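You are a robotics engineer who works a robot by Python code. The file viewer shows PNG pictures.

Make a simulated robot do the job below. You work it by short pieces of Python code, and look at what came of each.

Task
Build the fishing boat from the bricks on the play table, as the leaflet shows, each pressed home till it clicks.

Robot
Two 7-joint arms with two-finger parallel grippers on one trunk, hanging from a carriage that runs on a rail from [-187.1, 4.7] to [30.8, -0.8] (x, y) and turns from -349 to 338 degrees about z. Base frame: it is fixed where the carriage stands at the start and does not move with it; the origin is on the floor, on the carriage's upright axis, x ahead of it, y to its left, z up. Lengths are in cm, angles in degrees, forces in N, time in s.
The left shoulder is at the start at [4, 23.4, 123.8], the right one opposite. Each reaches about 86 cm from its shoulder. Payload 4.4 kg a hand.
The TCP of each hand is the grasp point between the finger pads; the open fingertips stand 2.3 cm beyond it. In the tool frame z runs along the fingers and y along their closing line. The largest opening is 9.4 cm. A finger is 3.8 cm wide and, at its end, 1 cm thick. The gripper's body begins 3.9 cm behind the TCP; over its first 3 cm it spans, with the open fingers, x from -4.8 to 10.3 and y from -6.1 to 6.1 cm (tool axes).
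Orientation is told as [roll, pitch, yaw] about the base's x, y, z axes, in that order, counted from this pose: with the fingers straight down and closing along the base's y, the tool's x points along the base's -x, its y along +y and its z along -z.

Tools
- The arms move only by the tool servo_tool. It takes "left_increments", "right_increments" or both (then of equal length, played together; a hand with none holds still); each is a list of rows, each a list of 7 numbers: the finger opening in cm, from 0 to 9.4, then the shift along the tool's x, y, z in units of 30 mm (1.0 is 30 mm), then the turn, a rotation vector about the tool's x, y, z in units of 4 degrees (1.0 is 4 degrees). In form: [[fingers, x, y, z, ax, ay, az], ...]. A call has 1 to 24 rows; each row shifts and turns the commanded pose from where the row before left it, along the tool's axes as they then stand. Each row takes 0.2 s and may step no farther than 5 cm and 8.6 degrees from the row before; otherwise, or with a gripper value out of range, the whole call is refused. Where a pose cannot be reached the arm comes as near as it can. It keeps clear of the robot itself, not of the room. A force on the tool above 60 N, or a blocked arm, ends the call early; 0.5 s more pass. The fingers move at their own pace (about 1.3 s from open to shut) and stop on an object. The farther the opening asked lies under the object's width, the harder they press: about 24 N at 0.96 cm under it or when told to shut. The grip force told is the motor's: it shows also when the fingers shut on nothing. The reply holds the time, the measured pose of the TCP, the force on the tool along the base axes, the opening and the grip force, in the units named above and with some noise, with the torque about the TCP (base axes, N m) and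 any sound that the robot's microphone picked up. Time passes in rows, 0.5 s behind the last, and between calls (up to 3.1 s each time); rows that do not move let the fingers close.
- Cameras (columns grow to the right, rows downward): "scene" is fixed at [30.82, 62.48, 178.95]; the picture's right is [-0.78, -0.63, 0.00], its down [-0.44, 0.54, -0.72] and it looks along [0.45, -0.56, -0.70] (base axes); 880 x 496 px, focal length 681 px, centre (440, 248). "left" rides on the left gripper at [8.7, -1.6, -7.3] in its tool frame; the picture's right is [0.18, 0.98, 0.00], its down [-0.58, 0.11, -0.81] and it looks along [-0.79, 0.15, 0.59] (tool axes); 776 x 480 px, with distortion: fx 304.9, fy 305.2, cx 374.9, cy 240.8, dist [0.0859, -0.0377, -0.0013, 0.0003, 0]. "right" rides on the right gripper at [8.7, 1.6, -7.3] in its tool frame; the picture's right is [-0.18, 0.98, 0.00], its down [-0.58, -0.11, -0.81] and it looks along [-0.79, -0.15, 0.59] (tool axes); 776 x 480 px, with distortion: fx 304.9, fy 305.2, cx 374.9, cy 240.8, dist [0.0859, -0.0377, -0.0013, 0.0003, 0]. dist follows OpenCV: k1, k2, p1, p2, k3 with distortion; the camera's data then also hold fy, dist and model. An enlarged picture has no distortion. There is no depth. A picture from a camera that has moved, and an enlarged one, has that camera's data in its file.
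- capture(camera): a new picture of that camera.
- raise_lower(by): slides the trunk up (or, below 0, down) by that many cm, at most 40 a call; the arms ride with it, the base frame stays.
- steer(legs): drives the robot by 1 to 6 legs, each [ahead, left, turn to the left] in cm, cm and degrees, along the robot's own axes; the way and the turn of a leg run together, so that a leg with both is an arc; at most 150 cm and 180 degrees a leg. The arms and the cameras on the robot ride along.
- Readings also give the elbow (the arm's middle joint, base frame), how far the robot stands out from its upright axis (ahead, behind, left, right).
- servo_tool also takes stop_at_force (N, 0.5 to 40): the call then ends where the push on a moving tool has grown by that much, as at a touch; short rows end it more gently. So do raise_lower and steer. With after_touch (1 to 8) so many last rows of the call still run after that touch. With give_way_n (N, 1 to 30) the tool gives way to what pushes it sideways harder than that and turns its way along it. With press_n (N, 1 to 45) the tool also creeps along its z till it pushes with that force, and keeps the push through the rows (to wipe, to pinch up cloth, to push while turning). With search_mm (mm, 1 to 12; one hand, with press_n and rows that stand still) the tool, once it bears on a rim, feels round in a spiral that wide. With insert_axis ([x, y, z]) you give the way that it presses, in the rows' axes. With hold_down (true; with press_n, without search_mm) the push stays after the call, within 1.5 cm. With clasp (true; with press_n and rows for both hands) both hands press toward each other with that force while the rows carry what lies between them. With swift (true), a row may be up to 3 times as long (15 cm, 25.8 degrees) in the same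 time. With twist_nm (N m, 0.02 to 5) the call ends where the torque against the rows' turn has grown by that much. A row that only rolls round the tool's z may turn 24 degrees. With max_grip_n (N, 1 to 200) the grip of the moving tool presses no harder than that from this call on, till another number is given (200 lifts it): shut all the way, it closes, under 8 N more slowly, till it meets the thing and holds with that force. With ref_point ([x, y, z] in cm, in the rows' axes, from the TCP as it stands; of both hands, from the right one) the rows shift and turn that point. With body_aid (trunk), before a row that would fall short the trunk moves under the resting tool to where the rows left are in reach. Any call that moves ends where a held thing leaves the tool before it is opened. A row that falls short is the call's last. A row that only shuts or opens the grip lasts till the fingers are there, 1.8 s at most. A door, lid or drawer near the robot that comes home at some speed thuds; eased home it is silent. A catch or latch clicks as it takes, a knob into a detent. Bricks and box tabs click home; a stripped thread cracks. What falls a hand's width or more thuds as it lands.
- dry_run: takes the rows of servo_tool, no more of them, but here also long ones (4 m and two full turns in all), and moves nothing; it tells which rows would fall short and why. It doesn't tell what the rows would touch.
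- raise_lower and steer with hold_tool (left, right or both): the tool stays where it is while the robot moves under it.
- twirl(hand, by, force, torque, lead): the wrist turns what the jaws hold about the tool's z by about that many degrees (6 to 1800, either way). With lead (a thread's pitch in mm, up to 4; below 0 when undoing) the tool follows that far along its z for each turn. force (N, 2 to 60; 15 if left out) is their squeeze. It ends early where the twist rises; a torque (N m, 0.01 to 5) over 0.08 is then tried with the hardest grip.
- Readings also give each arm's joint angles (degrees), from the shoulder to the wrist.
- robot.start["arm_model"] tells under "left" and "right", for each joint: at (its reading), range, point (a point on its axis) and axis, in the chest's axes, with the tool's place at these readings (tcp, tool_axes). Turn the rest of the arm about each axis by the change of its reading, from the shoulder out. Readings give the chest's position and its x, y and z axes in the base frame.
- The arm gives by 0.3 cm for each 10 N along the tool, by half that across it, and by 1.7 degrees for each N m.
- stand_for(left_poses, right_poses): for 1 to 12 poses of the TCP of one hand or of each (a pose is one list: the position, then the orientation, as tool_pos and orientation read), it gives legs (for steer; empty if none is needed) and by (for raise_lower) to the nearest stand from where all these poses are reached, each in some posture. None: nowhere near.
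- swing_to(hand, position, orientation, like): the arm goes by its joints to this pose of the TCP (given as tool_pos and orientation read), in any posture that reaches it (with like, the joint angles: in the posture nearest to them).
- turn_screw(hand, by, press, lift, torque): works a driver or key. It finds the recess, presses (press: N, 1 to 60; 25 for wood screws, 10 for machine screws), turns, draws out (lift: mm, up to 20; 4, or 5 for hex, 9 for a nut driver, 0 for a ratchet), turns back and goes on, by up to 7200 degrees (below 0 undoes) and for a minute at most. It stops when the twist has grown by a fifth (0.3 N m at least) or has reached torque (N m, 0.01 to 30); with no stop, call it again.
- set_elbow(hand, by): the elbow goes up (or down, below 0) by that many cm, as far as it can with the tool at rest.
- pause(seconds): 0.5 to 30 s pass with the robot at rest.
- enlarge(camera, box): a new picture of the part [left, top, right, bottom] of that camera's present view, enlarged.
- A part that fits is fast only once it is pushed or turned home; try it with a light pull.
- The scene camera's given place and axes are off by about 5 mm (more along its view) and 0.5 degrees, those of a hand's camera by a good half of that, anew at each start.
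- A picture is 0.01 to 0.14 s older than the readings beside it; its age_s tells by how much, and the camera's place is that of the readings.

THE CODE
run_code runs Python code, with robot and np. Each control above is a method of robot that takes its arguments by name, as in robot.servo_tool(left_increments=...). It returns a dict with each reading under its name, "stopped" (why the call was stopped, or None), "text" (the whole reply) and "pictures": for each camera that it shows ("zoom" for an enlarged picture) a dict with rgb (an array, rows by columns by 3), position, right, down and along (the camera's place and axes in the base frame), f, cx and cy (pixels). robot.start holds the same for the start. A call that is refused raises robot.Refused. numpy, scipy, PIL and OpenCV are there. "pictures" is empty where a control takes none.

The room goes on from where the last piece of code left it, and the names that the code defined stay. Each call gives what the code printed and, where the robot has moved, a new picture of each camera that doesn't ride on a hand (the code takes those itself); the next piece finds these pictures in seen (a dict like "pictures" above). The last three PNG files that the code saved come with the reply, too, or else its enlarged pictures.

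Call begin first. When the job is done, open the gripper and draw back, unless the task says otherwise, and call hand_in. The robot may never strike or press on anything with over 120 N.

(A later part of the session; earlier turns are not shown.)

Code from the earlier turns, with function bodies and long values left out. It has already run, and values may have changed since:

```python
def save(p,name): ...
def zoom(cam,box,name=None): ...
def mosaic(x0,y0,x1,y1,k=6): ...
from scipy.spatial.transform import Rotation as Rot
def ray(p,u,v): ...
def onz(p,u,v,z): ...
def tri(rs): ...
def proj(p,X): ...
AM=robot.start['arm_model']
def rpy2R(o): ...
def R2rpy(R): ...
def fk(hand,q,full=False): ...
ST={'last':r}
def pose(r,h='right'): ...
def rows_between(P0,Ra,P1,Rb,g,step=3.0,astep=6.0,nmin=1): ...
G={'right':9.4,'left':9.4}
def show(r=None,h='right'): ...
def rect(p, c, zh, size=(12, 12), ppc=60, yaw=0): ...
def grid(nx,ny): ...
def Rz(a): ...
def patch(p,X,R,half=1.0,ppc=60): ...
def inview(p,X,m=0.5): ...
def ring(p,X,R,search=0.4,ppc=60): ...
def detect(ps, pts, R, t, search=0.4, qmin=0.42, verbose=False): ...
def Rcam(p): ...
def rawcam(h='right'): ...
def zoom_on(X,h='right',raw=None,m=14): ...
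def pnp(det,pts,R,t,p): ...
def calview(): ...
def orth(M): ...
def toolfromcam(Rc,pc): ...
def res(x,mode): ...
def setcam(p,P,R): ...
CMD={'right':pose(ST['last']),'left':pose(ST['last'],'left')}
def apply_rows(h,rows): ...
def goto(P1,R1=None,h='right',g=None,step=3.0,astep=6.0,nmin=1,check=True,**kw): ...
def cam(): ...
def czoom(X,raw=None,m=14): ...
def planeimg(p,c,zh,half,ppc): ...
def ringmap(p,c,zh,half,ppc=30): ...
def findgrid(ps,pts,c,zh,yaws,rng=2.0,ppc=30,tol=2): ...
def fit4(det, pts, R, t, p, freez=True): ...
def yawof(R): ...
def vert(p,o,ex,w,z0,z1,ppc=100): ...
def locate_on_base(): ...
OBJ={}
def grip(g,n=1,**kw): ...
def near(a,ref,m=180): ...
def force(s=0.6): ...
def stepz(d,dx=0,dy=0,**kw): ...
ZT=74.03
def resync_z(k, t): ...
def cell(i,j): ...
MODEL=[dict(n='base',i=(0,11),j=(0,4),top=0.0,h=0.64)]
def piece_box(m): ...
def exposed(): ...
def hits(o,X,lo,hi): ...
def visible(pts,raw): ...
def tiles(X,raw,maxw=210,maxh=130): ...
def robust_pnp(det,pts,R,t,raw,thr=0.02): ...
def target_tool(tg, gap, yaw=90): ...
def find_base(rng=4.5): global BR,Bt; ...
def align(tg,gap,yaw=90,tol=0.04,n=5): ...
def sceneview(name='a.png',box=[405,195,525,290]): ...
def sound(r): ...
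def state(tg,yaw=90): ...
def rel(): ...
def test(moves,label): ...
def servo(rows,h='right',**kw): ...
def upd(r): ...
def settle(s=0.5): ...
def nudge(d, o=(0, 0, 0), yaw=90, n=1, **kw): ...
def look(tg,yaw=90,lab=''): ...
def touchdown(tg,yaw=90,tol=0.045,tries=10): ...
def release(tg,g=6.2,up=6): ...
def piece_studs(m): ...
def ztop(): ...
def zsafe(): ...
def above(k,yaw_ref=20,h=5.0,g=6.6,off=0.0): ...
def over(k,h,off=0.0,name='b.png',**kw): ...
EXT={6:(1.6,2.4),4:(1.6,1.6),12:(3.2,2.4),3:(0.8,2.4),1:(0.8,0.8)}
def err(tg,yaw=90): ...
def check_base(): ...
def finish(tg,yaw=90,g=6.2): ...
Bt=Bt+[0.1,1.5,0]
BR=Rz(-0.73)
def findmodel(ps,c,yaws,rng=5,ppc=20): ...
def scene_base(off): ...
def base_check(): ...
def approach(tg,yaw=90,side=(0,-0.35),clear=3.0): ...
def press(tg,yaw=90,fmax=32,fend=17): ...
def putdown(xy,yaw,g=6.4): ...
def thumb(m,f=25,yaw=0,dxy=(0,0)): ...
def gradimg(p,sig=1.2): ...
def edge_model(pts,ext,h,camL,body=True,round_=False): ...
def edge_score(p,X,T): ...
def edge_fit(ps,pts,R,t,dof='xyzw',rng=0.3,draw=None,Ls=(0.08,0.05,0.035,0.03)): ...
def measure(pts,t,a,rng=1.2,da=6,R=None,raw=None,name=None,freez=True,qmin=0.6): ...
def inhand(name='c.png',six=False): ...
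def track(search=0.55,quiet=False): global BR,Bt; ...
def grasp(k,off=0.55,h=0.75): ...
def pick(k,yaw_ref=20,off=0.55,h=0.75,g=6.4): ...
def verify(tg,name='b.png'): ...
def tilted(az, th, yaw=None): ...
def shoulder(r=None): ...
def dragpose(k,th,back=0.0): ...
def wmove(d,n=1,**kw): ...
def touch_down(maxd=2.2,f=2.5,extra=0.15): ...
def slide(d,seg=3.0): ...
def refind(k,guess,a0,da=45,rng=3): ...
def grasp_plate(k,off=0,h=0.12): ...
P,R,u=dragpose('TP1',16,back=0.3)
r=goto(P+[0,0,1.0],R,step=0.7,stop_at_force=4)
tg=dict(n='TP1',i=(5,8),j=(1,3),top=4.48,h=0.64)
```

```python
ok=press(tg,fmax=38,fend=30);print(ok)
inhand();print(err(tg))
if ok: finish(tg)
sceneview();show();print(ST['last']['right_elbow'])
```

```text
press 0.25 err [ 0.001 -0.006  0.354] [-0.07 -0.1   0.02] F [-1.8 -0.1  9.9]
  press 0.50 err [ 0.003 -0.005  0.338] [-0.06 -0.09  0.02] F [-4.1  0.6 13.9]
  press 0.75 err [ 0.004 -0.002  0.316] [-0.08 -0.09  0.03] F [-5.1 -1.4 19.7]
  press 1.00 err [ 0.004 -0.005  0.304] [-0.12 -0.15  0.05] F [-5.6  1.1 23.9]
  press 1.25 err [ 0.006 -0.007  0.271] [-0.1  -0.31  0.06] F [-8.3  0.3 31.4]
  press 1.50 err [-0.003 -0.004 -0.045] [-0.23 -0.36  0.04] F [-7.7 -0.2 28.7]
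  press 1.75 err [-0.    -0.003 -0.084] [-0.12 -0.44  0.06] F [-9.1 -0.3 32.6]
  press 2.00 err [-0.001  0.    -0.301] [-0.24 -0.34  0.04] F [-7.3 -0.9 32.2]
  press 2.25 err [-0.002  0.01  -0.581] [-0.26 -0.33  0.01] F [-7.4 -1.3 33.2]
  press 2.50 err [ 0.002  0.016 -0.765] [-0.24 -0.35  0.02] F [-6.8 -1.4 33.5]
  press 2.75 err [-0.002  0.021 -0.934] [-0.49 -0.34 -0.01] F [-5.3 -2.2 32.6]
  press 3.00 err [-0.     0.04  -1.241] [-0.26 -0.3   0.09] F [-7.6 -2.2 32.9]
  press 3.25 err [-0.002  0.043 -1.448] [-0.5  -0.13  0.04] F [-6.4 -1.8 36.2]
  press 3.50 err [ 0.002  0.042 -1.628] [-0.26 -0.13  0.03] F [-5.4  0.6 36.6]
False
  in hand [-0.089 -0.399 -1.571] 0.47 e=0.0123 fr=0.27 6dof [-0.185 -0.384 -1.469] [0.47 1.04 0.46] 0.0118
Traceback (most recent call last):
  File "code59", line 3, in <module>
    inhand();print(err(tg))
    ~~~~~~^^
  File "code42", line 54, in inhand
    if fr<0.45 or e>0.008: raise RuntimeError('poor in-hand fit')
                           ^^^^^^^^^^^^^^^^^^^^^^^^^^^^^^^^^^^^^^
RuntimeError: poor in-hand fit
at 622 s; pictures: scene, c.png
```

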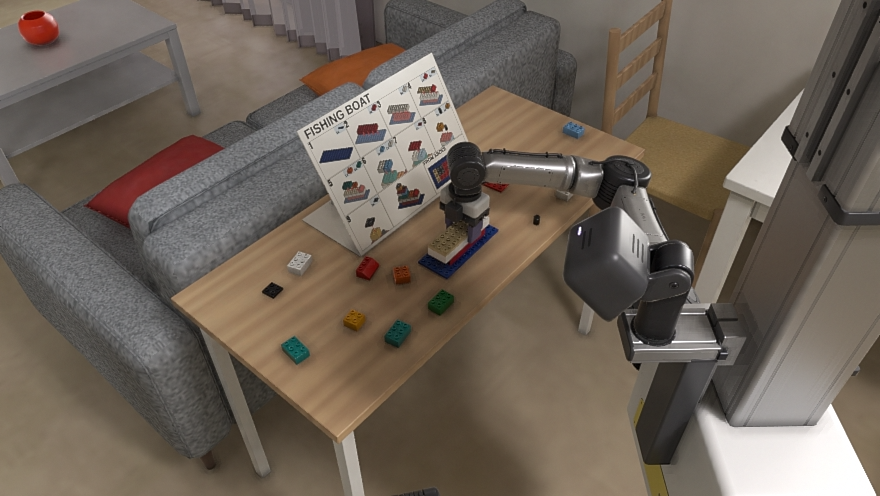

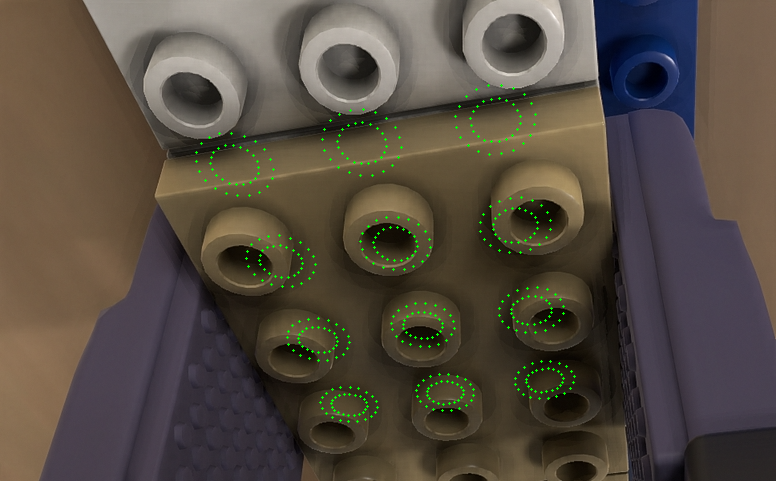

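```python
F,T=force();print(F)
nudge([0,0,0.9],n=3);F,T=force();print(F)
release(tg,up=7)
P,R=CMD['right'];goto(P+R[:,0]*2);settle();track();verify(tg);sceneview()
```

```text
[-5.6  0.9 36.6]
[-1.8  0.1 17.7]
  before opening F [1.1 0.4 3.9]
  track n=40 e=0.0052 fr=0.93 dt=0.28 zerr=-0.02 base [ 95.771 -24.253] -0.15 moved [-0.313 -0.11 ]
  verify TP1 off [-0.008  0.029 -0.003] on grid: dz 0.032 yaw 0.25 28 12 e 0.0054 0.0050 fr 0.95 0.95
at 630 s; pictures: scene, b.png, a.png
```

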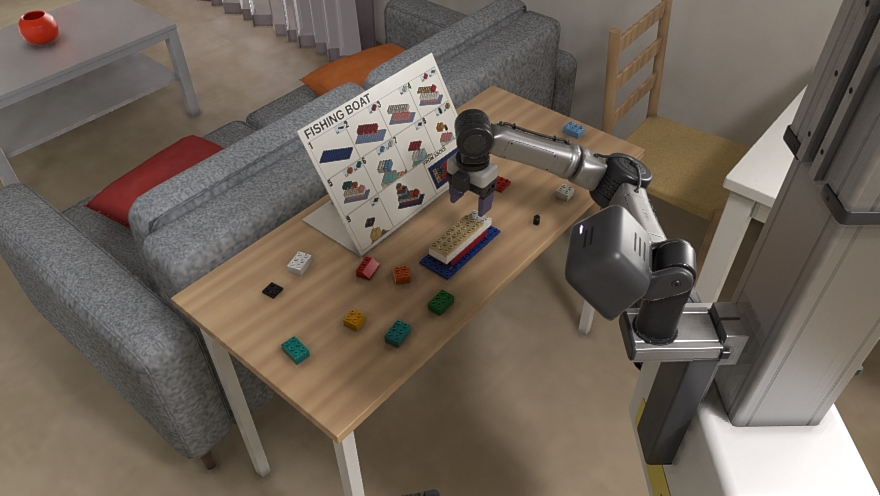

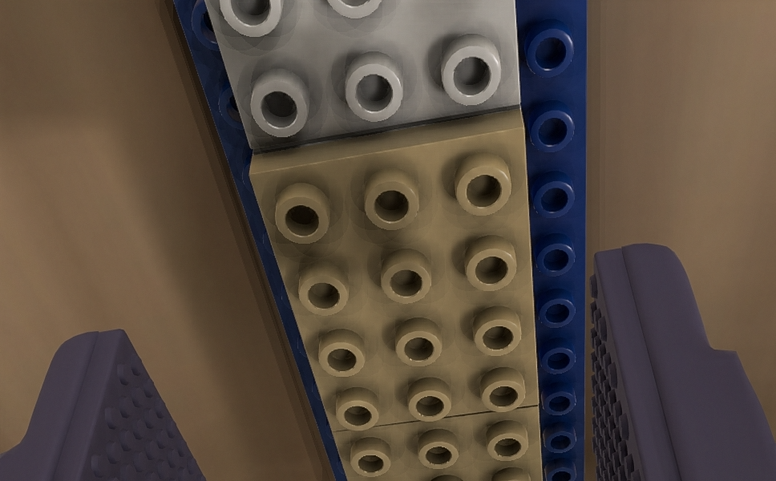

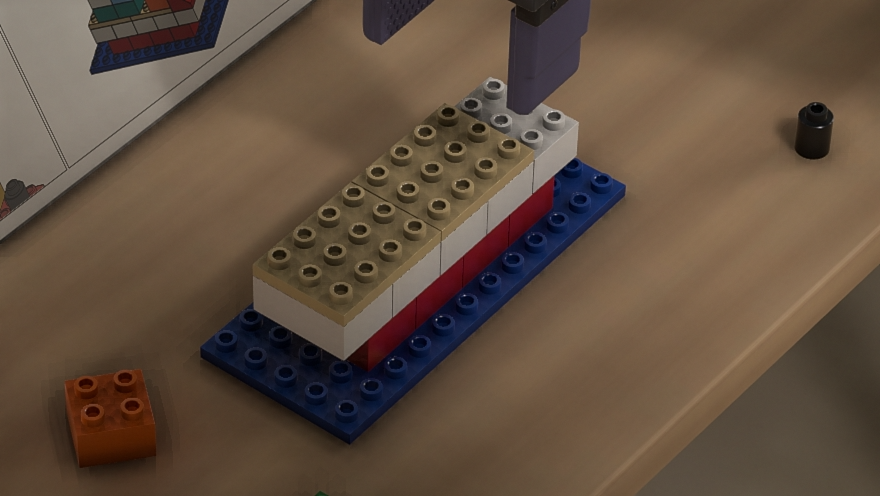

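```python
def thumb(m,f=25,yaw=0,dxy=(0,0),until_click=False):
    c=BR@(piece_studs(m).mean(0)+np.r_[dxy,0])+Bt;a=yawof(BR)+yaw
    P,R=CMD['right']
    if P[2]<zsafe()-0.3: goto([P[0],P[1],zsafe()])
    goto([c[0],c[1],zsafe()],a,g=0);grip(0);goto(c+[0,0,2.3+0.6],a)
    r=servo([[0,0,0,0.12/3,0,0,0]]*12,stop_at_force=3);assert r['stopped'];print('  touch at %.2f'%(r['right_tool_pos'][2]-2.3-c[2]))
    tot=0;ST['snd']=[]
    for i in range(12):
        stepz(0.3);tot+=0.3;F,T=force();print('  F',F,ST['last']['right_tool_pos'])
        if F[2]>f-3 or (until_click and ST['snd']): break
    servo([[0,0,0,-(tot+0.5)/15,0,0,0]]*5);P,R=CMD['right'];goto([P[0],P[1],zsafe()]);return ST['snd']
r=upd(robot.set_elbow(hand='right',by=10));show();print(r['right_elbow'])
print(thumb(MODEL[-1],f=47,until_click=True))
goto([95.8,-29,86.5],90,g=6.4);settle();track();verify(MODEL[-1]);show();print(ST['last']['right_elbow'])
```

```text
t 630.8 pos [96.02, -27.82, 86.02] ori [0.2, -0.2, 91.0] F [0.1, 0.6, -1.5] T [0.01, 0.03, -0.01] w 6.22 0.1 q [-55.5, 80.5, 73.6, 101.1, 88.2, -108.3, -48.8] chest [30.46, -0.72, 94.59]
[71.18, -46.27, 92.08]
STOPPED: stopped in row 6 (right hand): the force on the tool changed by as much as was asked; the commanded pose now l
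  touch at -0.02
  F [-2.3  0.9  5.6] [95.59, -25.81, 81.89]
  F [-2.1  1.2 11.2] [95.58, -25.81, 81.88]
  F [-5.1  0.8 19.1] [95.59, -25.81, 81.88]
  SOUND ['heard: click']
  F [-7.2  0.  21.8] [95.64, -25.81, 81.87]
['heard: click']
  track n=40 e=0.0051 fr=0.94 dt=0.20 zerr=0.05 base [ 95.781 -24.443] -0.50 moved [ 0.01 -0.19]
  verify TP1 off [-0.003  0.028 -0.007] on grid: dz 0.026 yaw 0.15 28 12 e 0.0053 0.0047 fr 0.95 0.96
t 648.2 pos [95.69, -29.14, 86.5] ori [0.0, -0.4, 89.7] F [0.8, -0.4, 0.0] T [-0.01, 0.0, 0.0] w 6.35 0.1 q [-44.2, 78.3, 66.1, 101.0, 85.7, -112.0, -49.5] chest [30.5, -0.76, 94.95]
[70.71, -46.4, 90.7]
at 648 s; pictures: scene, b.png
```

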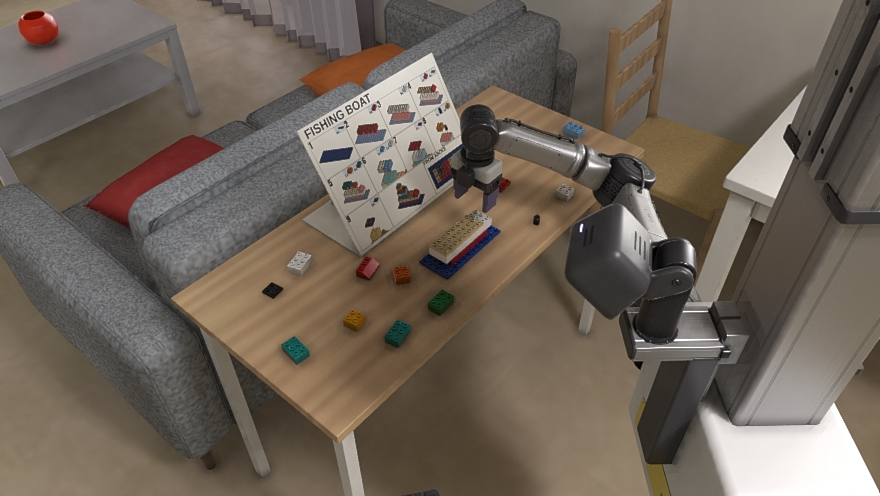

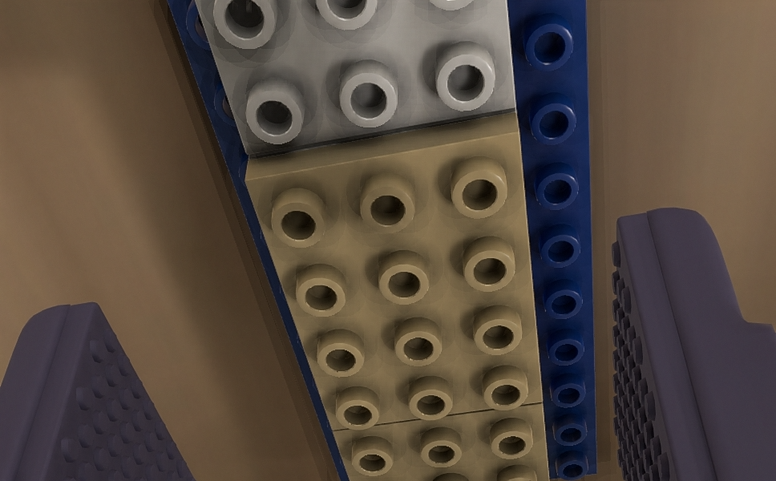

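```python
thumb(MODEL[-1],f=40)
r=upd(robot.raise_lower(by=15));goto([82,-30,102],45);show()
from scipy.optimize import least_squares
def ik(P,R,q0,r=None,h='right'):
    r=r or ST['last'];C=np.array(r['chest axes']).T;c=np.array(r['chest position']);Pl=C.T@(np.array(P)-c);Rl=C.T@R
    rg=np.array(AM[h]['range'],float)
    def f(q):
        p,rr=fk(h,q);return np.r_[p-Pl,Rot.from_matrix(rr@Rl.T).as_rotvec()*20,(q-q0)*1e-3]
    s=least_squares(f,np.clip(q0,rg[:,0]+.1,rg[:,1]-.1),bounds=(rg[:,0],rg[:,1]));return s.x,np.linalg.norm(s.fun[:6])
def fkw(q,r=None,h='right'):
    r=r or ST['last'];C=np.array(r['chest axes']).T;c=np.array(r['chest position']);p,rr,pts,_=fk(h,q,True);return C@p+c,C@rr,pts@C.T+c
q0=np.array(ST['last']['right_joint angles']);q1,e=ik(*CMD['right'],np.array([40,100,-45,110,95,-90,0.]));print(q1,e)
for s_ in np.linspace(0,1,7):
    p,rr,pts=fkw(q0+(q1-q0)*s_);print(p,pts[3])
```

```text
STOPPED: stopped in row 8 (right hand): the force on the tool changed by as much as was asked; the commanded pose now l
  touch at 0.05
  F [1.  2.1 6.1] [95.92, -26.04, 81.91]
  F [-0.3  2.3 13. ] [95.92, -26.04, 81.91]
  F [-3.8  0.1 19.5] [95.92, -26.03, 81.9]
  F [-6.3 -0.4 26.6] [95.93, -26.03, 81.9]
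  F [-7.8 -1.4 35.3] [95.94, -26.04, 81.89]
  F [-12.3  -0.1  40.8] [95.98, -26.03, 81.88]
t 668.0 pos [81.89, -30.01, 101.98] ori [-0.4, 0.1, 45.4] F [-0.2, 0.3, 0.5] T [0.01, -0.02, -0.01] w 0.0 18.8 q [-65.5, 63.7, 91.8, 127.1, 95.6, -115.6, 6.4] chest [30.49, -0.83, 109.45]
[ 56.046 126.432 -57.607 127.2   107.458 -81.553  -0.372] 0.00014132458802498536
[ 81.925 -30.119 101.908] [ 61.372 -51.122 103.815]
[ 83.956 -20.475 100.072] [ 68.819 -47.309 103.325]
[ 84.198 -13.954 100.532] [ 73.798 -44.015 107.167]
[ 84.253 -12.136 101.641] [ 75.032 -42.646 113.412]
[ 84.703 -15.103 102.89 ] [ 72.137 -43.731 119.54 ]
[ 84.425 -21.855 103.606] [ 65.633 -46.837 123.061]
[ 81.892 -30.012 101.979] [ 56.854 -50.651 122.071]
at 668 s; pictures: scene
```

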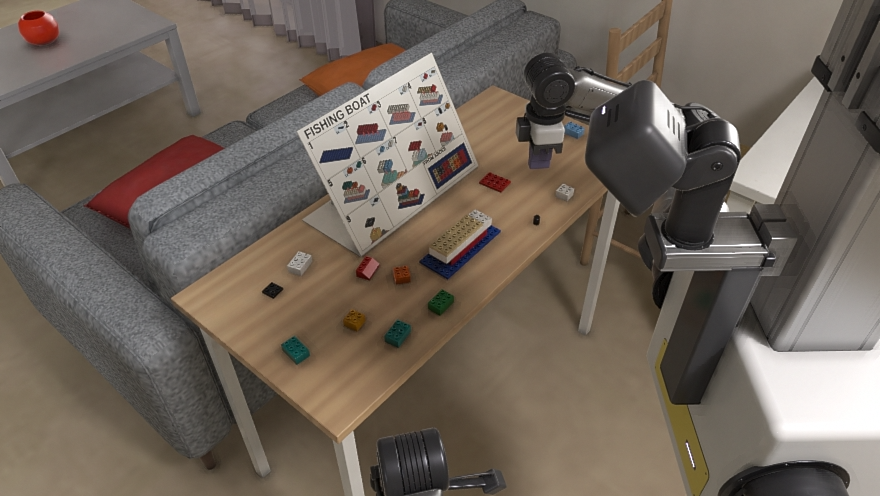

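```python
r=upd(robot.swing_to(hand='right',position=[82,-30,102],orientation=[0,0,45],like=[float(x) for x in q1]));show();print(r['right_elbow'])
goto([96,-26,88],89,g=6.4);settle();base_check();track()
for m in MODEL[-3:]: verify(m)
EXT[3]=(2.4,2.4)
above('SL',16,g=6.4,off=0.3);show();save(rawcam(),'a.png')
```

```text
t 673.1 pos [81.94, -29.97, 102.0] ori [0.0, -0.2, 45.2] F [-0.4, 0.3, 0.8] T [-0.02, -0.02, 0.02] w 0.0 17.8 q [54.8, 127.1, -57.4, 126.9, 108.3, -80.2, -1.1] chest [30.52, -0.76, 109.53]
[56.92, -50.41, 122.63]
  scene check: shift [0.05 0.15] yaw -0.5 q 0.43/0.38
  track n=33 e=0.0048 fr=0.95 dt=0.19 zerr=0.04 base [ 95.916 -24.439] -0.42 moved [0.134 0.005]
  verify W6 off [ 0.002 -0.019 -0.   ] on grid: dz -0.065 yaw 0.00 32 1 e 0.0047 0.0045 fr 0.96 0.97
  verify TP2 off [-0.001 -0.037  0.039] on grid: dz 0.001 yaw 0.02 21 12 e 0.0049 0.0047 fr 0.94 0.96
  verify TP1 off [ 0.003  0.02  -0.024] on grid: dz 0.013 yaw 0.07 21 12 e 0.0048 0.0047 fr 0.96 0.96
SL at [107.514  -5.942  76.334] 16.35 3 0.0053
t 680.1 pos [107.47, -5.94, 81.53] ori [-0.2, 0.0, 16.7] F [-0.5, -0.4, 0.2] T [-0.02, -0.02, 0.0] w 6.44 0.1 q [58.5, 59.2, -58.1, 70.4, 73.8, -88.6, 30.2] chest [30.51, -0.87, 109.25]
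at 680 s; pictures: scene, b.png, a.png
```

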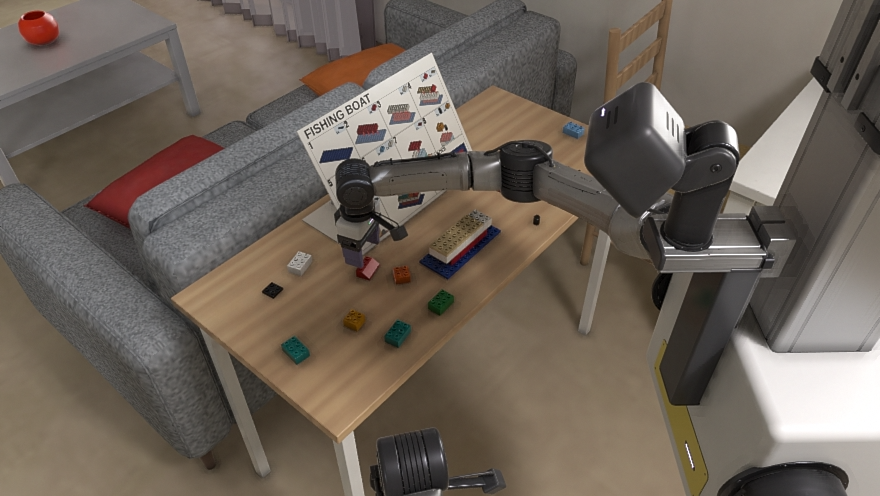

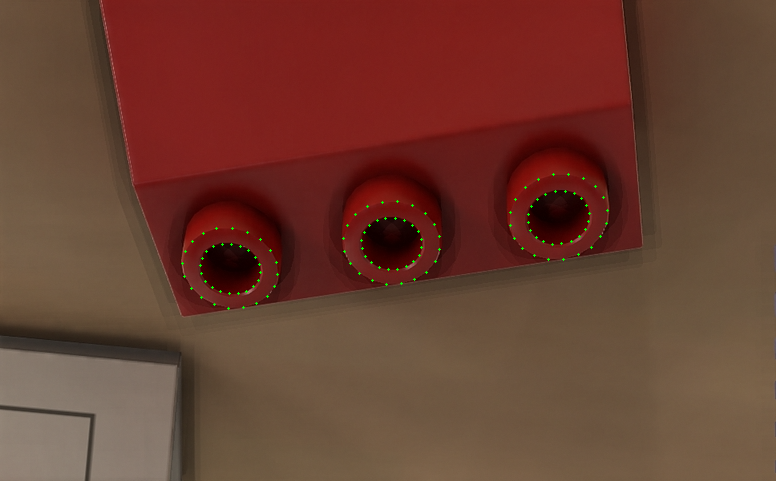

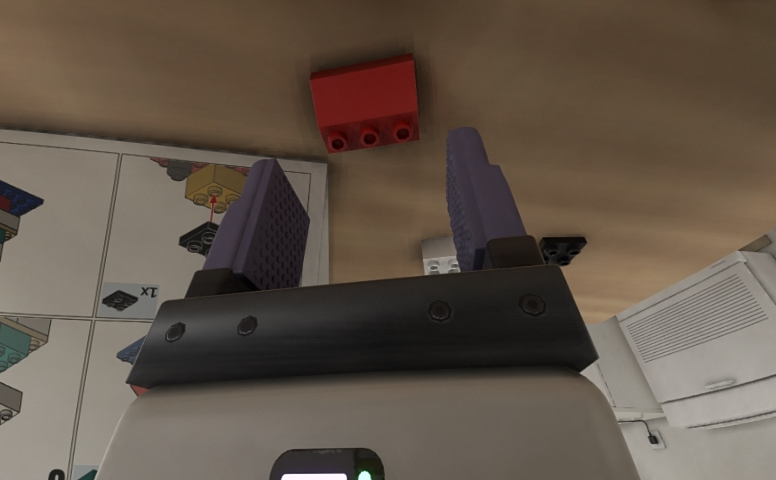

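```python
raw=cam();c1=onz(raw,327,157,ZT);c2=onz(raw,5,123,ZT);print(c1,c2)
P,R=CMD['right'];print('corner in tool',R.T@(c1-P))
assert c1[0]>110.7
G['right']=6.0
over('SL',2.9,0.5);grasp('SL',0.5,0.9);save(rawcam(),'a.png')
```

```text
[110.673  -8.276  74.03 ] [110.475 -25.248  74.03 ]
corner in tool [-2.397 -3.131  7.547]
Traceback (most recent call last):
  File "code64", line 4, in <module>
    assert c1[0]>110.7
           ^^^^^^^^^^^
AssertionError
at 680 s; pictures: none, as the robot has not moved
```

```python
G['right']=6.0
over('SL',2.9,0.7,stop_at_force=3);grasp('SL',0.7,0.9);save(rawcam(),'a.png')
tg=dict(n='SL',i=(9,10),si=(9,9),j=(1,3),top=5.76,h=1.92)
approach(tg,side=(0,-0.3));touchdown(tg);sceneview();save(rawcam(),'b.png')
```

```text
SL 16.29 3 0.0037 in tool [-0.661 -0.045  2.797] tip over table 2.83
SL 16.07 3 0.0037 in tool [-0.758  0.115  0.846] tip over table 0.89
  grip 4.64 23.3 [-0.7, -0.2, -0.3]
  in hand [ 0.731 -0.023 -0.838] 0.08 e=0.0033 fr=0.80 
  scene check: shift [-0.1   0.15] yaw -0.4 q 0.44/0.38
  track n=14 e=0.0038 fr=0.98 dt=0.08 zerr=-0.06 base [ 95.785 -24.341] -0.49 moved [-0.131  0.097]
  track n=13 e=0.0051 fr=0.95 dt=0.26 zerr=0.03 base [ 95.798 -24.425] -0.39 moved [ 0.014 -0.084]
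  in hand [ 0.728 -0.022 -0.835] 0.17 e=0.0036 fr=0.87 
  scene check: shift [0.  0.1] yaw -0.9 q 0.42/0.36
  start err [ 0.121 -0.469  0.931] [ 0.13 -0.38  0.1 ] F [-0.1  0.9  0.2]
  hover err [0.061 0.018 0.811] [ 0.54 -0.04  0.1 ] F [-0.4  0.7  0.5]
  hover err [0.044 0.01  0.599] [-0.2   0.06  0.14] F [ 0.1  0.7 -0.2]
  touch err [-0.013 -0.044  0.35 ] [-0.19  0.    0.17] F [ 0.2 -0.4  3.3]
  hover err [-0.019 -0.04   0.453] [-0.2   0.1   0.15] F [ 0.2  0.1 -1.4]
  touch err [-0.013 -0.019  0.368] [-0.19  0.06  0.23] F [-0.4 -0.7 -0.6]
at 700 s; pictures: scene, c.png, a.png, b.png
```

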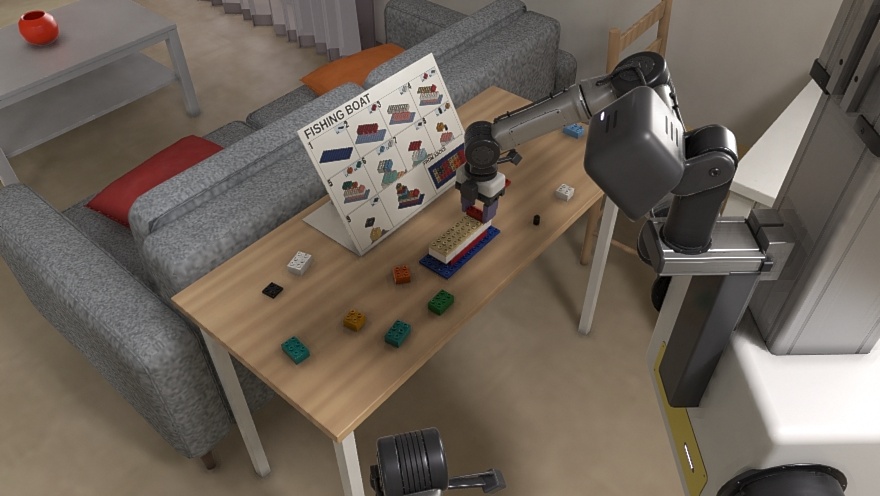

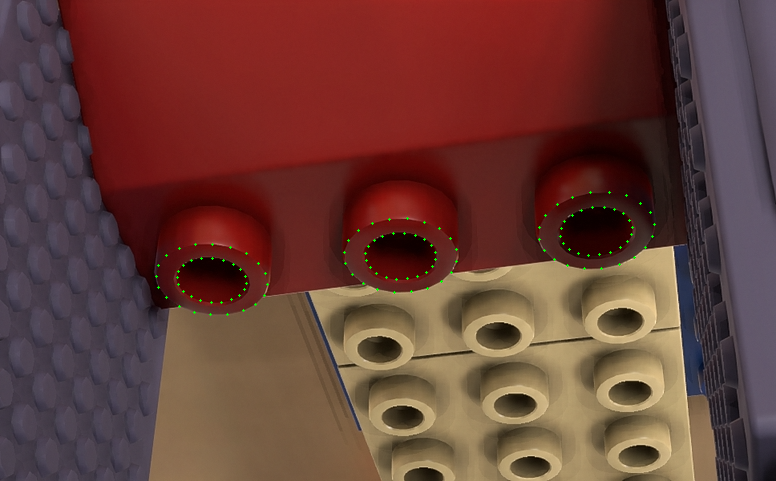

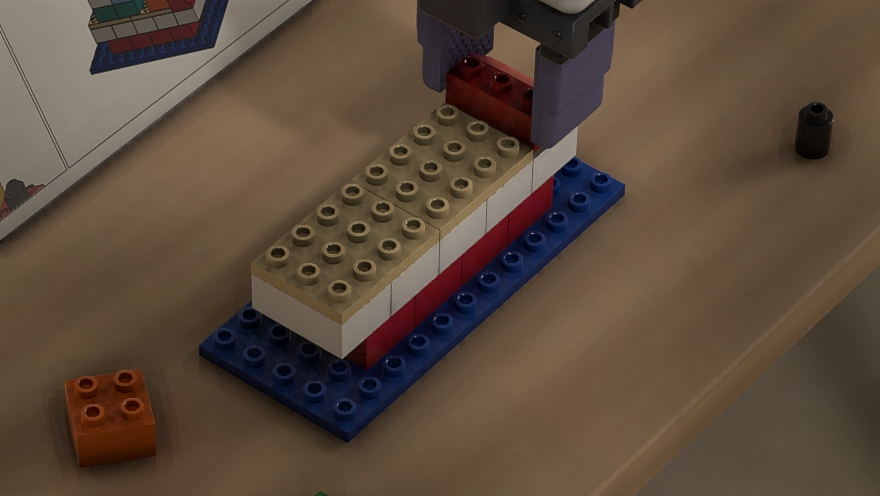

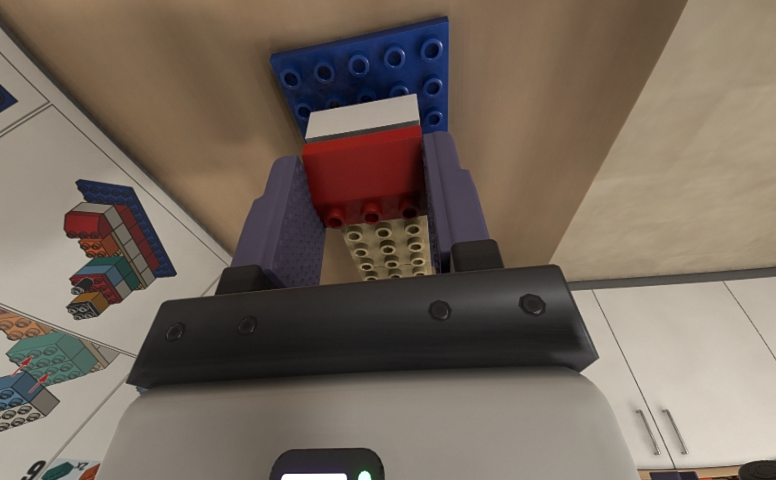

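```python
def press(tg,yaw=90,fmax=30,fend=19):
    ST['snd']=[];tot=0
    for i in range(12):
        d=0.25;nudge([0,0,-d]);tot+=d;e,o,F=look(tg,yaw,'press %.2f'%tot)
        if any('click' in s for s in ST['snd']):
            if F[2]<fend and e[2]>-0.12: nudge([0,0,-0.17]);look(tg,yaw,'more')
            return True
        if F[2]>fmax or e[2]<-0.15: break
    return False
ok=press(tg,fmax=24,fend=17);print(ok)
if ok: finish(tg)
sceneview()
```

```text
press 0.25 err [-0.006 -0.019  0.333] [-0.11  0.02  0.23] F [-2.6 -0.2  7. ]
  press 0.50 err [-0.006 -0.027  0.305] [-0.16 -0.11  0.2 ] F [-2.9  2.3 11.8]
  SOUND ['heard: click']
  press 0.75 err [-0.002 -0.026  0.029] [-0.07 -0.07  0.19] F [-3.8  1.9 13.1]
  more err [-0.006 -0.022  0.025] [-0.11  0.04  0.18] F [-2.4  1.7 15.2]
True
  before opening F [ 0.6 -0.6  3.9]
  track n=40 e=0.0055 fr=0.95 dt=0.17 zerr=-0.04 base [ 96.02  -24.284] -0.46 moved [0.043 0.107]
  verify SL off [-0.017 -0.026  0.049] on grid: dz 0.014 yaw 0.13 37 3 e 0.0056 0.0039 fr 0.96 0.94
at 709 s; pictures: scene, b.png, a.png
```

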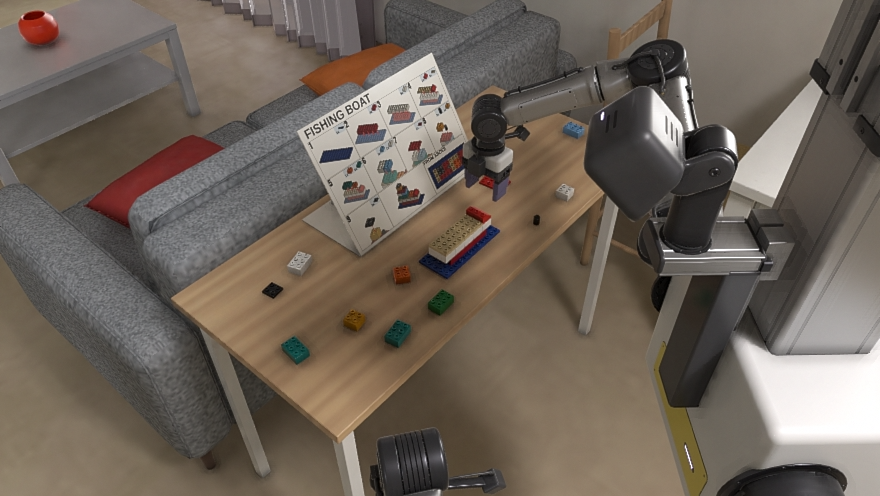

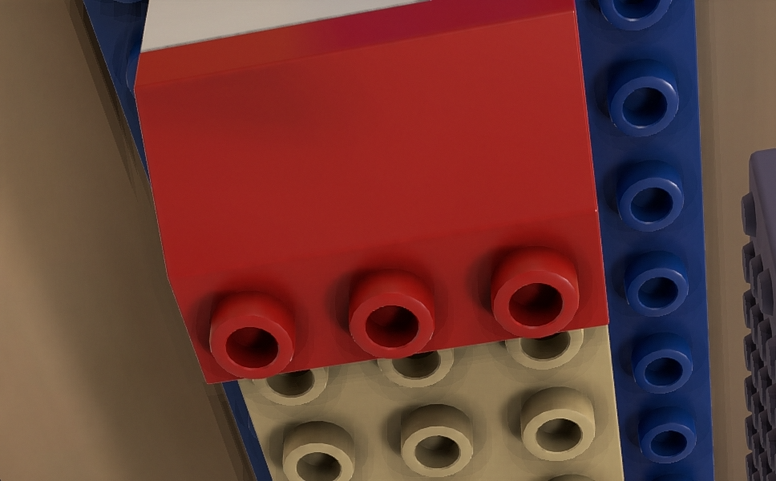

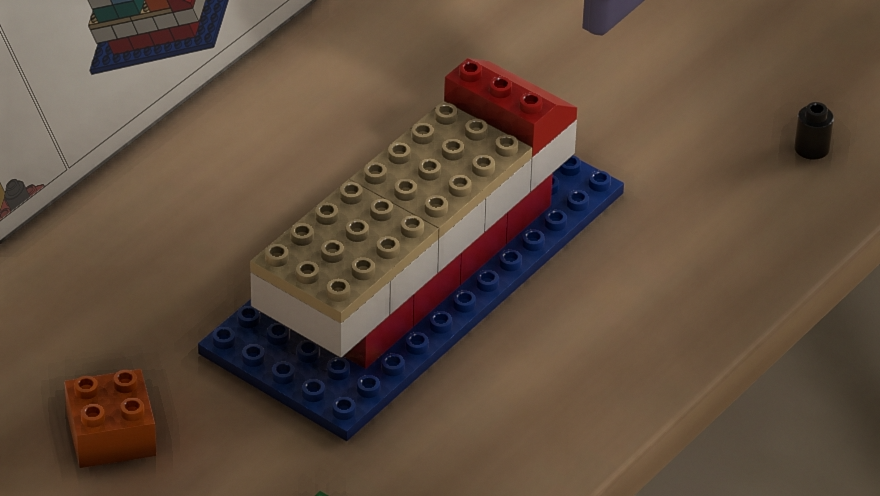

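```python
thumb(MODEL[-1],f=21)
pick('OR',yaw_ref=-39,off=-0.6,g=4.8,h=0.85)
tg=dict(n='OR',i=(7,8),j=(1,2),top=6.40,h=1.92)
approach(tg,side=(0,0.35));touchdown(tg);sceneview();save(rawcam(),'b.png')
```

```text
STOPPED: stopped in row 6 (right hand): the force on the tool changed by as much as was asked; the commanded pose now l
  touch at -0.04
  F [-1.7 -0.8  7.5] [95.83, -29.95, 83.1]
  F [-1.6 -0.1 10.4] [95.84, -29.94, 83.1]
  F [-6.1  1.7 18.8] [96.01, -29.95, 83.19]
OR at [99.614 -9.043 76.41 ] -38.99 4 0.004
OR -38.88 4 0.0031 in tool [0.722 0.115 2.875] tip over table 2.92
OR -38.87 4 0.0027 in tool [ 0.644 -0.084  0.704] tip over table 0.74
  grip 3.06 24.5 [-0.3, -0.1, -0.3]
  in hand [-0.659 -0.032 -0.707] -0.20 e=0.0037 fr=0.86 6dof [-0.659 -0.032 -0.706] [ 0.33 -0.08  0.  ] 0.0036
  scene check: shift [0. 0.] yaw -1.0 q 0.43/0.35
  track n=9 e=0.0044 fr=0.98 dt=0.09 zerr=0.14 base [ 96.065 -24.333] -0.51 moved [ 0.045 -0.049]
  track n=10 e=0.0046 fr=0.96 dt=0.13 zerr=-0.02 base [ 96.108 -24.29 ] -0.47 moved [0.043 0.044]
  in hand [-0.658 -0.032 -0.708] -0.18 e=0.0043 fr=0.85 6dof [-0.651 -0.033 -0.715] [ 0.35 -0.15  0.02] 0.0042
  scene check: shift [-0.05  0.  ] yaw -0.5 q 0.35/0.32
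  start err [-0.204  0.399  0.971] [-0.2  -0.07  0.09] F [ 0.  -0.5 -0.6]
  hover err [-0.021  0.027  0.874] [0.18 0.26 0.09] F [-0.9  0.7 -0.3]
  hover err [ 0.004 -0.001  0.562] [0.18 0.28 0.05] F [-0.4  0.4 -0.2]
  touch err [ 0.037 -0.01   0.315] [ 0.45 -0.14 -0.  ] F [0.2 0.3 1.1]
at 744 s; pictures: scene, c.png, a.png, b.png
```

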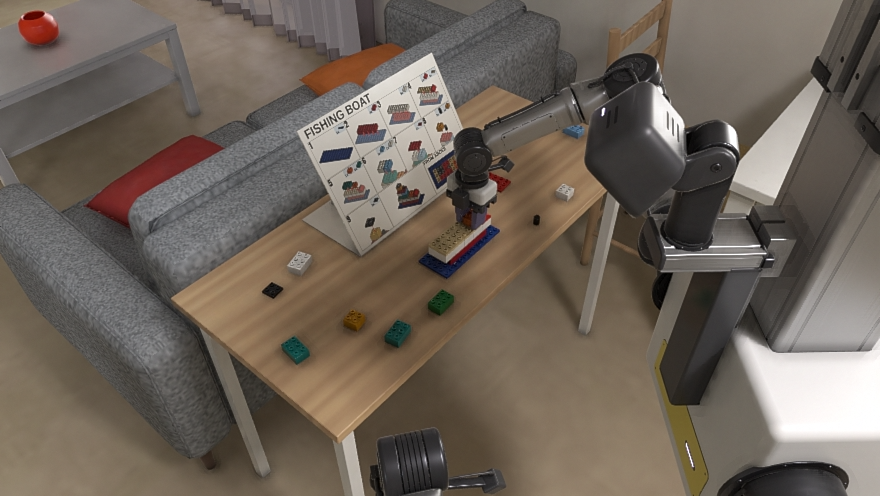

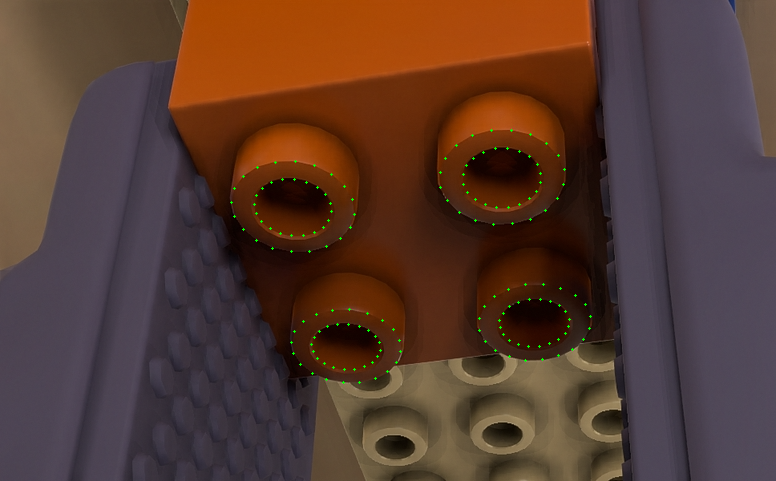

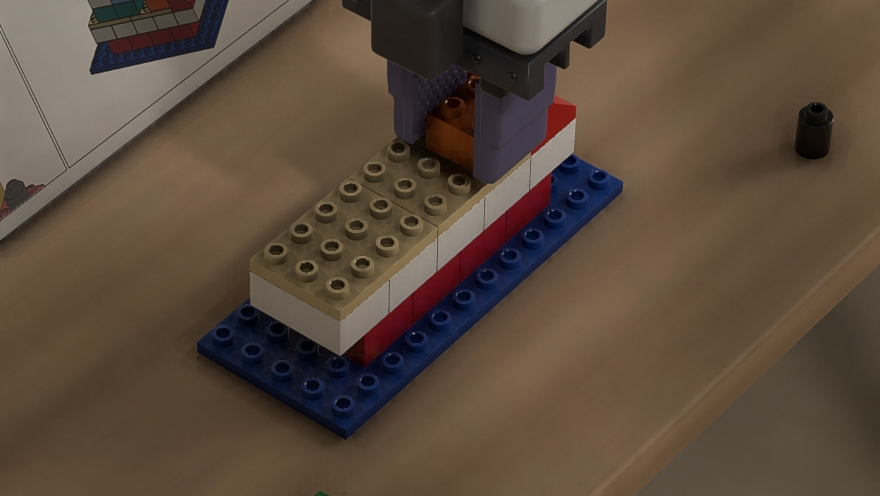

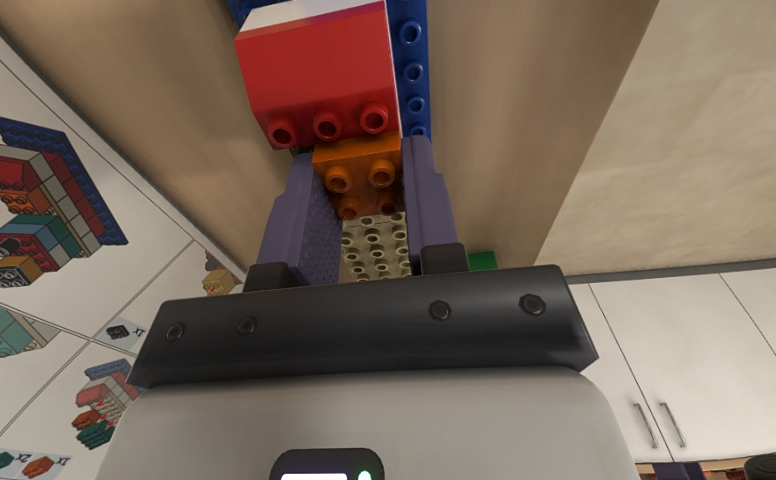

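```python
assert press(tg,fmax=22,fend=15)
finish(tg,g=4.6);sceneview()
pick('T2',yaw_ref=10)
tg=dict(n='T2',i=(2,3),j=(1,3),top=6.40,h=1.92)
approach(tg,side=(0,0));touchdown(tg);sceneview('b.png')
```

```text
press 0.25 err [ 0.037 -0.012  0.296] [ 0.4  -0.2  -0.02] F [0.3 0.3 6.5]
  press 0.50 err [ 0.041 -0.004  0.263] [ 0.45 -0.03 -0.06] F [-3.   0.4 11.5]
  press 0.75 err [ 0.044 -0.009  0.104] [ 0.54 -0.11 -0.09] F [-4.4  1.  10.8]
  press 1.00 err [ 0.04  -0.006  0.011] [ 0.44 -0.04 -0.13] F [-4.9  0.8 13.6]
  SOUND ['heard: click']
  press 1.25 err [ 0.03  -0.001 -0.005] [ 0.15  0.14 -0.14] F [-4.8  1.  20.7]
  before opening F [-2.5  1.2  6.1]
  track n=28 e=0.0048 fr=0.96 dt=0.23 zerr=-0.04 base [ 96.171 -24.461] -0.39 moved [-0.049  0.045]
  verify OR off [ 0.021 -0.005  0.012] on grid: dz 0.010 yaw -0.06 24 4 e 0.0050 0.0041 fr 0.96 0.94
T2 at [90.125  3.257 76.311] 9.7 6 0.0033
T2 9.68 6 0.0043 in tool [-0.563 -0.047  3.003] tip over table 3.04
T2 9.73 6 0.0036 in tool [-0.534  0.073  0.726] tip over table 0.76
  grip 4.66 24.0 [-0.1, -0.7, 0.3]
  in hand [ 0.544 -0.028 -0.722] 0.14 e=0.0041 fr=0.88 6dof [ 0.537 -0.026 -0.717] [-0.04  0.28  0.1 ] 0.0025
  scene check: shift [0.  0.1] yaw -0.4 q 0.38/0.32
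  track n=14 e=0.0041 fr=0.96 dt=0.27 zerr=-0.01 base [ 96.255 -24.319] -0.22 moved [0.084 0.142]
  track n=13 e=0.0045 fr=0.94 dt=0.30 zerr=0.01 base [ 96.147 -24.391] -0.38 moved [-0.109 -0.072]
  in hand [ 0.548 -0.03  -0.726] 0.12 e=0.0041 fr=0.91 6dof [ 0.541 -0.028 -0.72 ] [-0.02  0.26  0.09] 0.0041
  scene check: shift [0.05 0.05] yaw -0.4 q 0.26/0.21
  start err [0.011 0.061 0.907] [-0.04  0.05 -0.07] F [-0.4  0.2 -0.6]
  hover err [-0.07  -0.005  0.799] [-0.06  0.06 -0.07] F [-0.3 -0.3  0. ]
  hover err [0.011 0.058 0.596] [-0.04  0.06 -0.09] F [ 0.   0.4 -0.5]
  touch err [-0.     0.     0.353] [-0.12 -0.02 -0.14] F [-0.1  0.6  0.7]
at 777 s; pictures: scene, a.png, c.png, b.png
```

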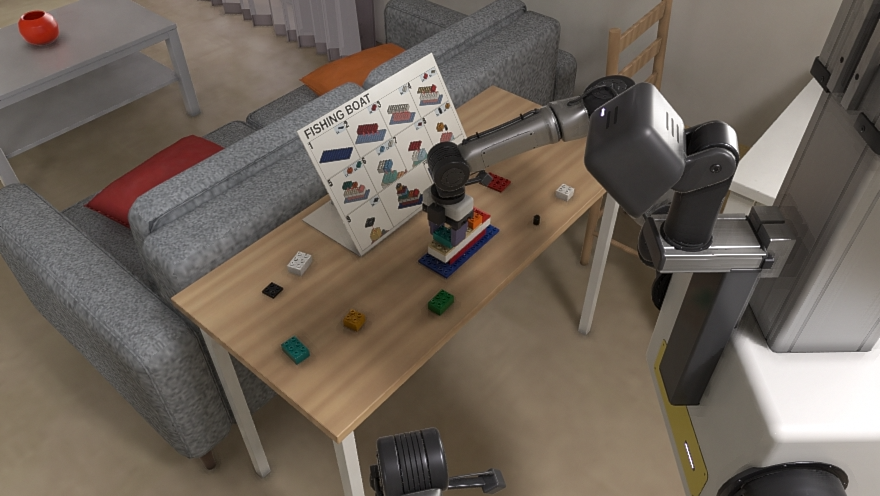

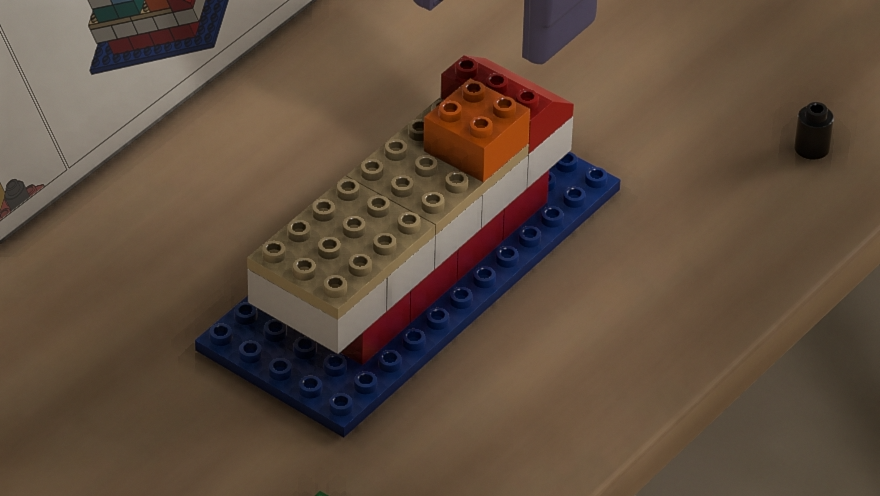

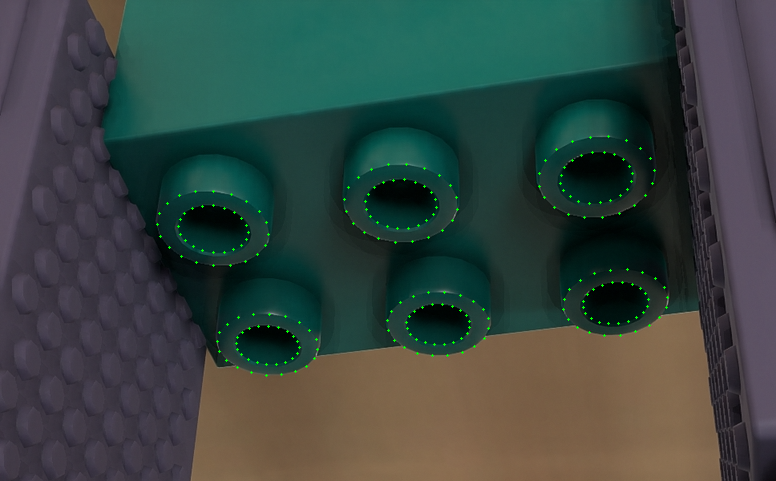

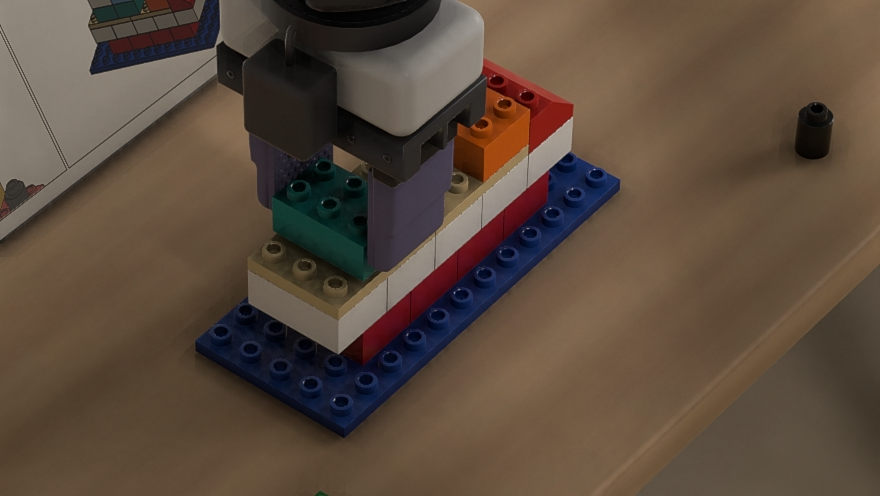

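```python
assert press(tg,fmax=28,fend=20)
finish(tg)
pick('T1',yaw_ref=82);show();print(ST['last']['right_elbow'])
tg=dict(n='T1',i=(4,5),j=(1,3),top=6.40,h=1.92)
approach(tg);touchdown(tg);sceneview()
```

```text
press 0.25 err [ 0.006 -0.001  0.342] [-0.03 -0.06 -0.1 ] F [-2.5  0.3  7.5]
  press 0.50 err [ 0.01  -0.005  0.324] [-0.01 -0.14 -0.08] F [-4.5  0.6 12.2]
  press 0.75 err [ 0.014 -0.001  0.28 ] [ 0.02 -0.15 -0.05] F [-4.7 -0.6 19.1]
  SOUND ['heard: click']
  press 1.00 err [ 0.013 -0.004  0.032] [ 0.03 -0.18 -0.03] F [-4.6  0.7 16. ]
  more err [ 0.015 -0.006  0.017] [ 0.09 -0.19  0.01] F [-6.7 -1.  20.5]
  before opening F [ 1.2 -0.1  4.1]
  track n=19 e=0.0049 fr=0.95 dt=0.30 zerr=-0.04 base [ 96.202 -24.337] -0.45 moved [0.066 0.207]
  verify T2 off [ 0.006 -0.031  0.035] on grid: dz -0.002 yaw -0.04 13 6 e 0.0048 0.0032 fr 0.95 0.95
T1 at [102.566  18.602  76.398] 82.32 6 0.0038
T1 82.35 6 0.004 in tool [-0.676 -0.152  2.715] tip over table 2.75
T1 82.49 6 0.0043 in tool [-0.418  0.038  0.755] tip over table 0.80
T1 82.4 6 0.0036 in tool [-0.645  0.038  0.662] tip over table 0.70
  grip 4.65 23.8 [-0.9, -0.2, -0.1]
  in hand [ 0.656 -0.032 -0.665] -0.11 e=0.0043 fr=0.91 6dof [ 0.643 -0.03  -0.654] [ 0.13  0.28 -0.04] 0.0041
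t 799.7 pos [102.38, 17.84, 87.26] ori [0.0, -0.2, 82.8] F [-0.7, -0.5, 0.3] T [-0.02, -0.02, 0.0] w 4.65 23.8 q [68.6, 31.0, -53.9, 60.0, 61.4, -100.5, -22.4] chest [30.47, -0.77, 109.34]
[83.91, -9.29, 98.93]
  scene check: shift [-0.05  0.  ] yaw -0.5 q 0.38/0.25
  track n=14 e=0.0043 fr=0.94 dt=0.29 zerr=-0.09 base [ 96.332 -24.29 ] -0.33 moved [0.13  0.047]
  track n=13 e=0.0053 fr=0.91 dt=0.28 zerr=0.05 base [ 96.261 -24.391] -0.42 moved [-0.071 -0.101]
  in hand [ 0.659 -0.032 -0.666] -0.11 e=0.0041 fr=0.93 6dof [ 0.647 -0.03  -0.656] [ 0.11  0.28 -0.05] 0.0040
  scene check: shift [-0.1   0.05] yaw -0.4 q 0.28/0.18
  start err [-0.119 -0.302  1.085] [0.04 0.07 0.14] F [-0.3  0.1 -0.3]
  hover err [-0.02  -0.066  0.746] [ 0.04  0.08 -0.36] F [ 0.6 -0.5 -0.4]
  hover err [ 0.045 -0.004  0.609] [0.07 0.08 0.14] F [0.3 0.2 0.3]
  touch err [0.004 0.001 0.364] [0.4  0.1  0.01] F [-1.1  0.3  2.7]
at 810 s; pictures: scene, b.png, c.png, a.png
```

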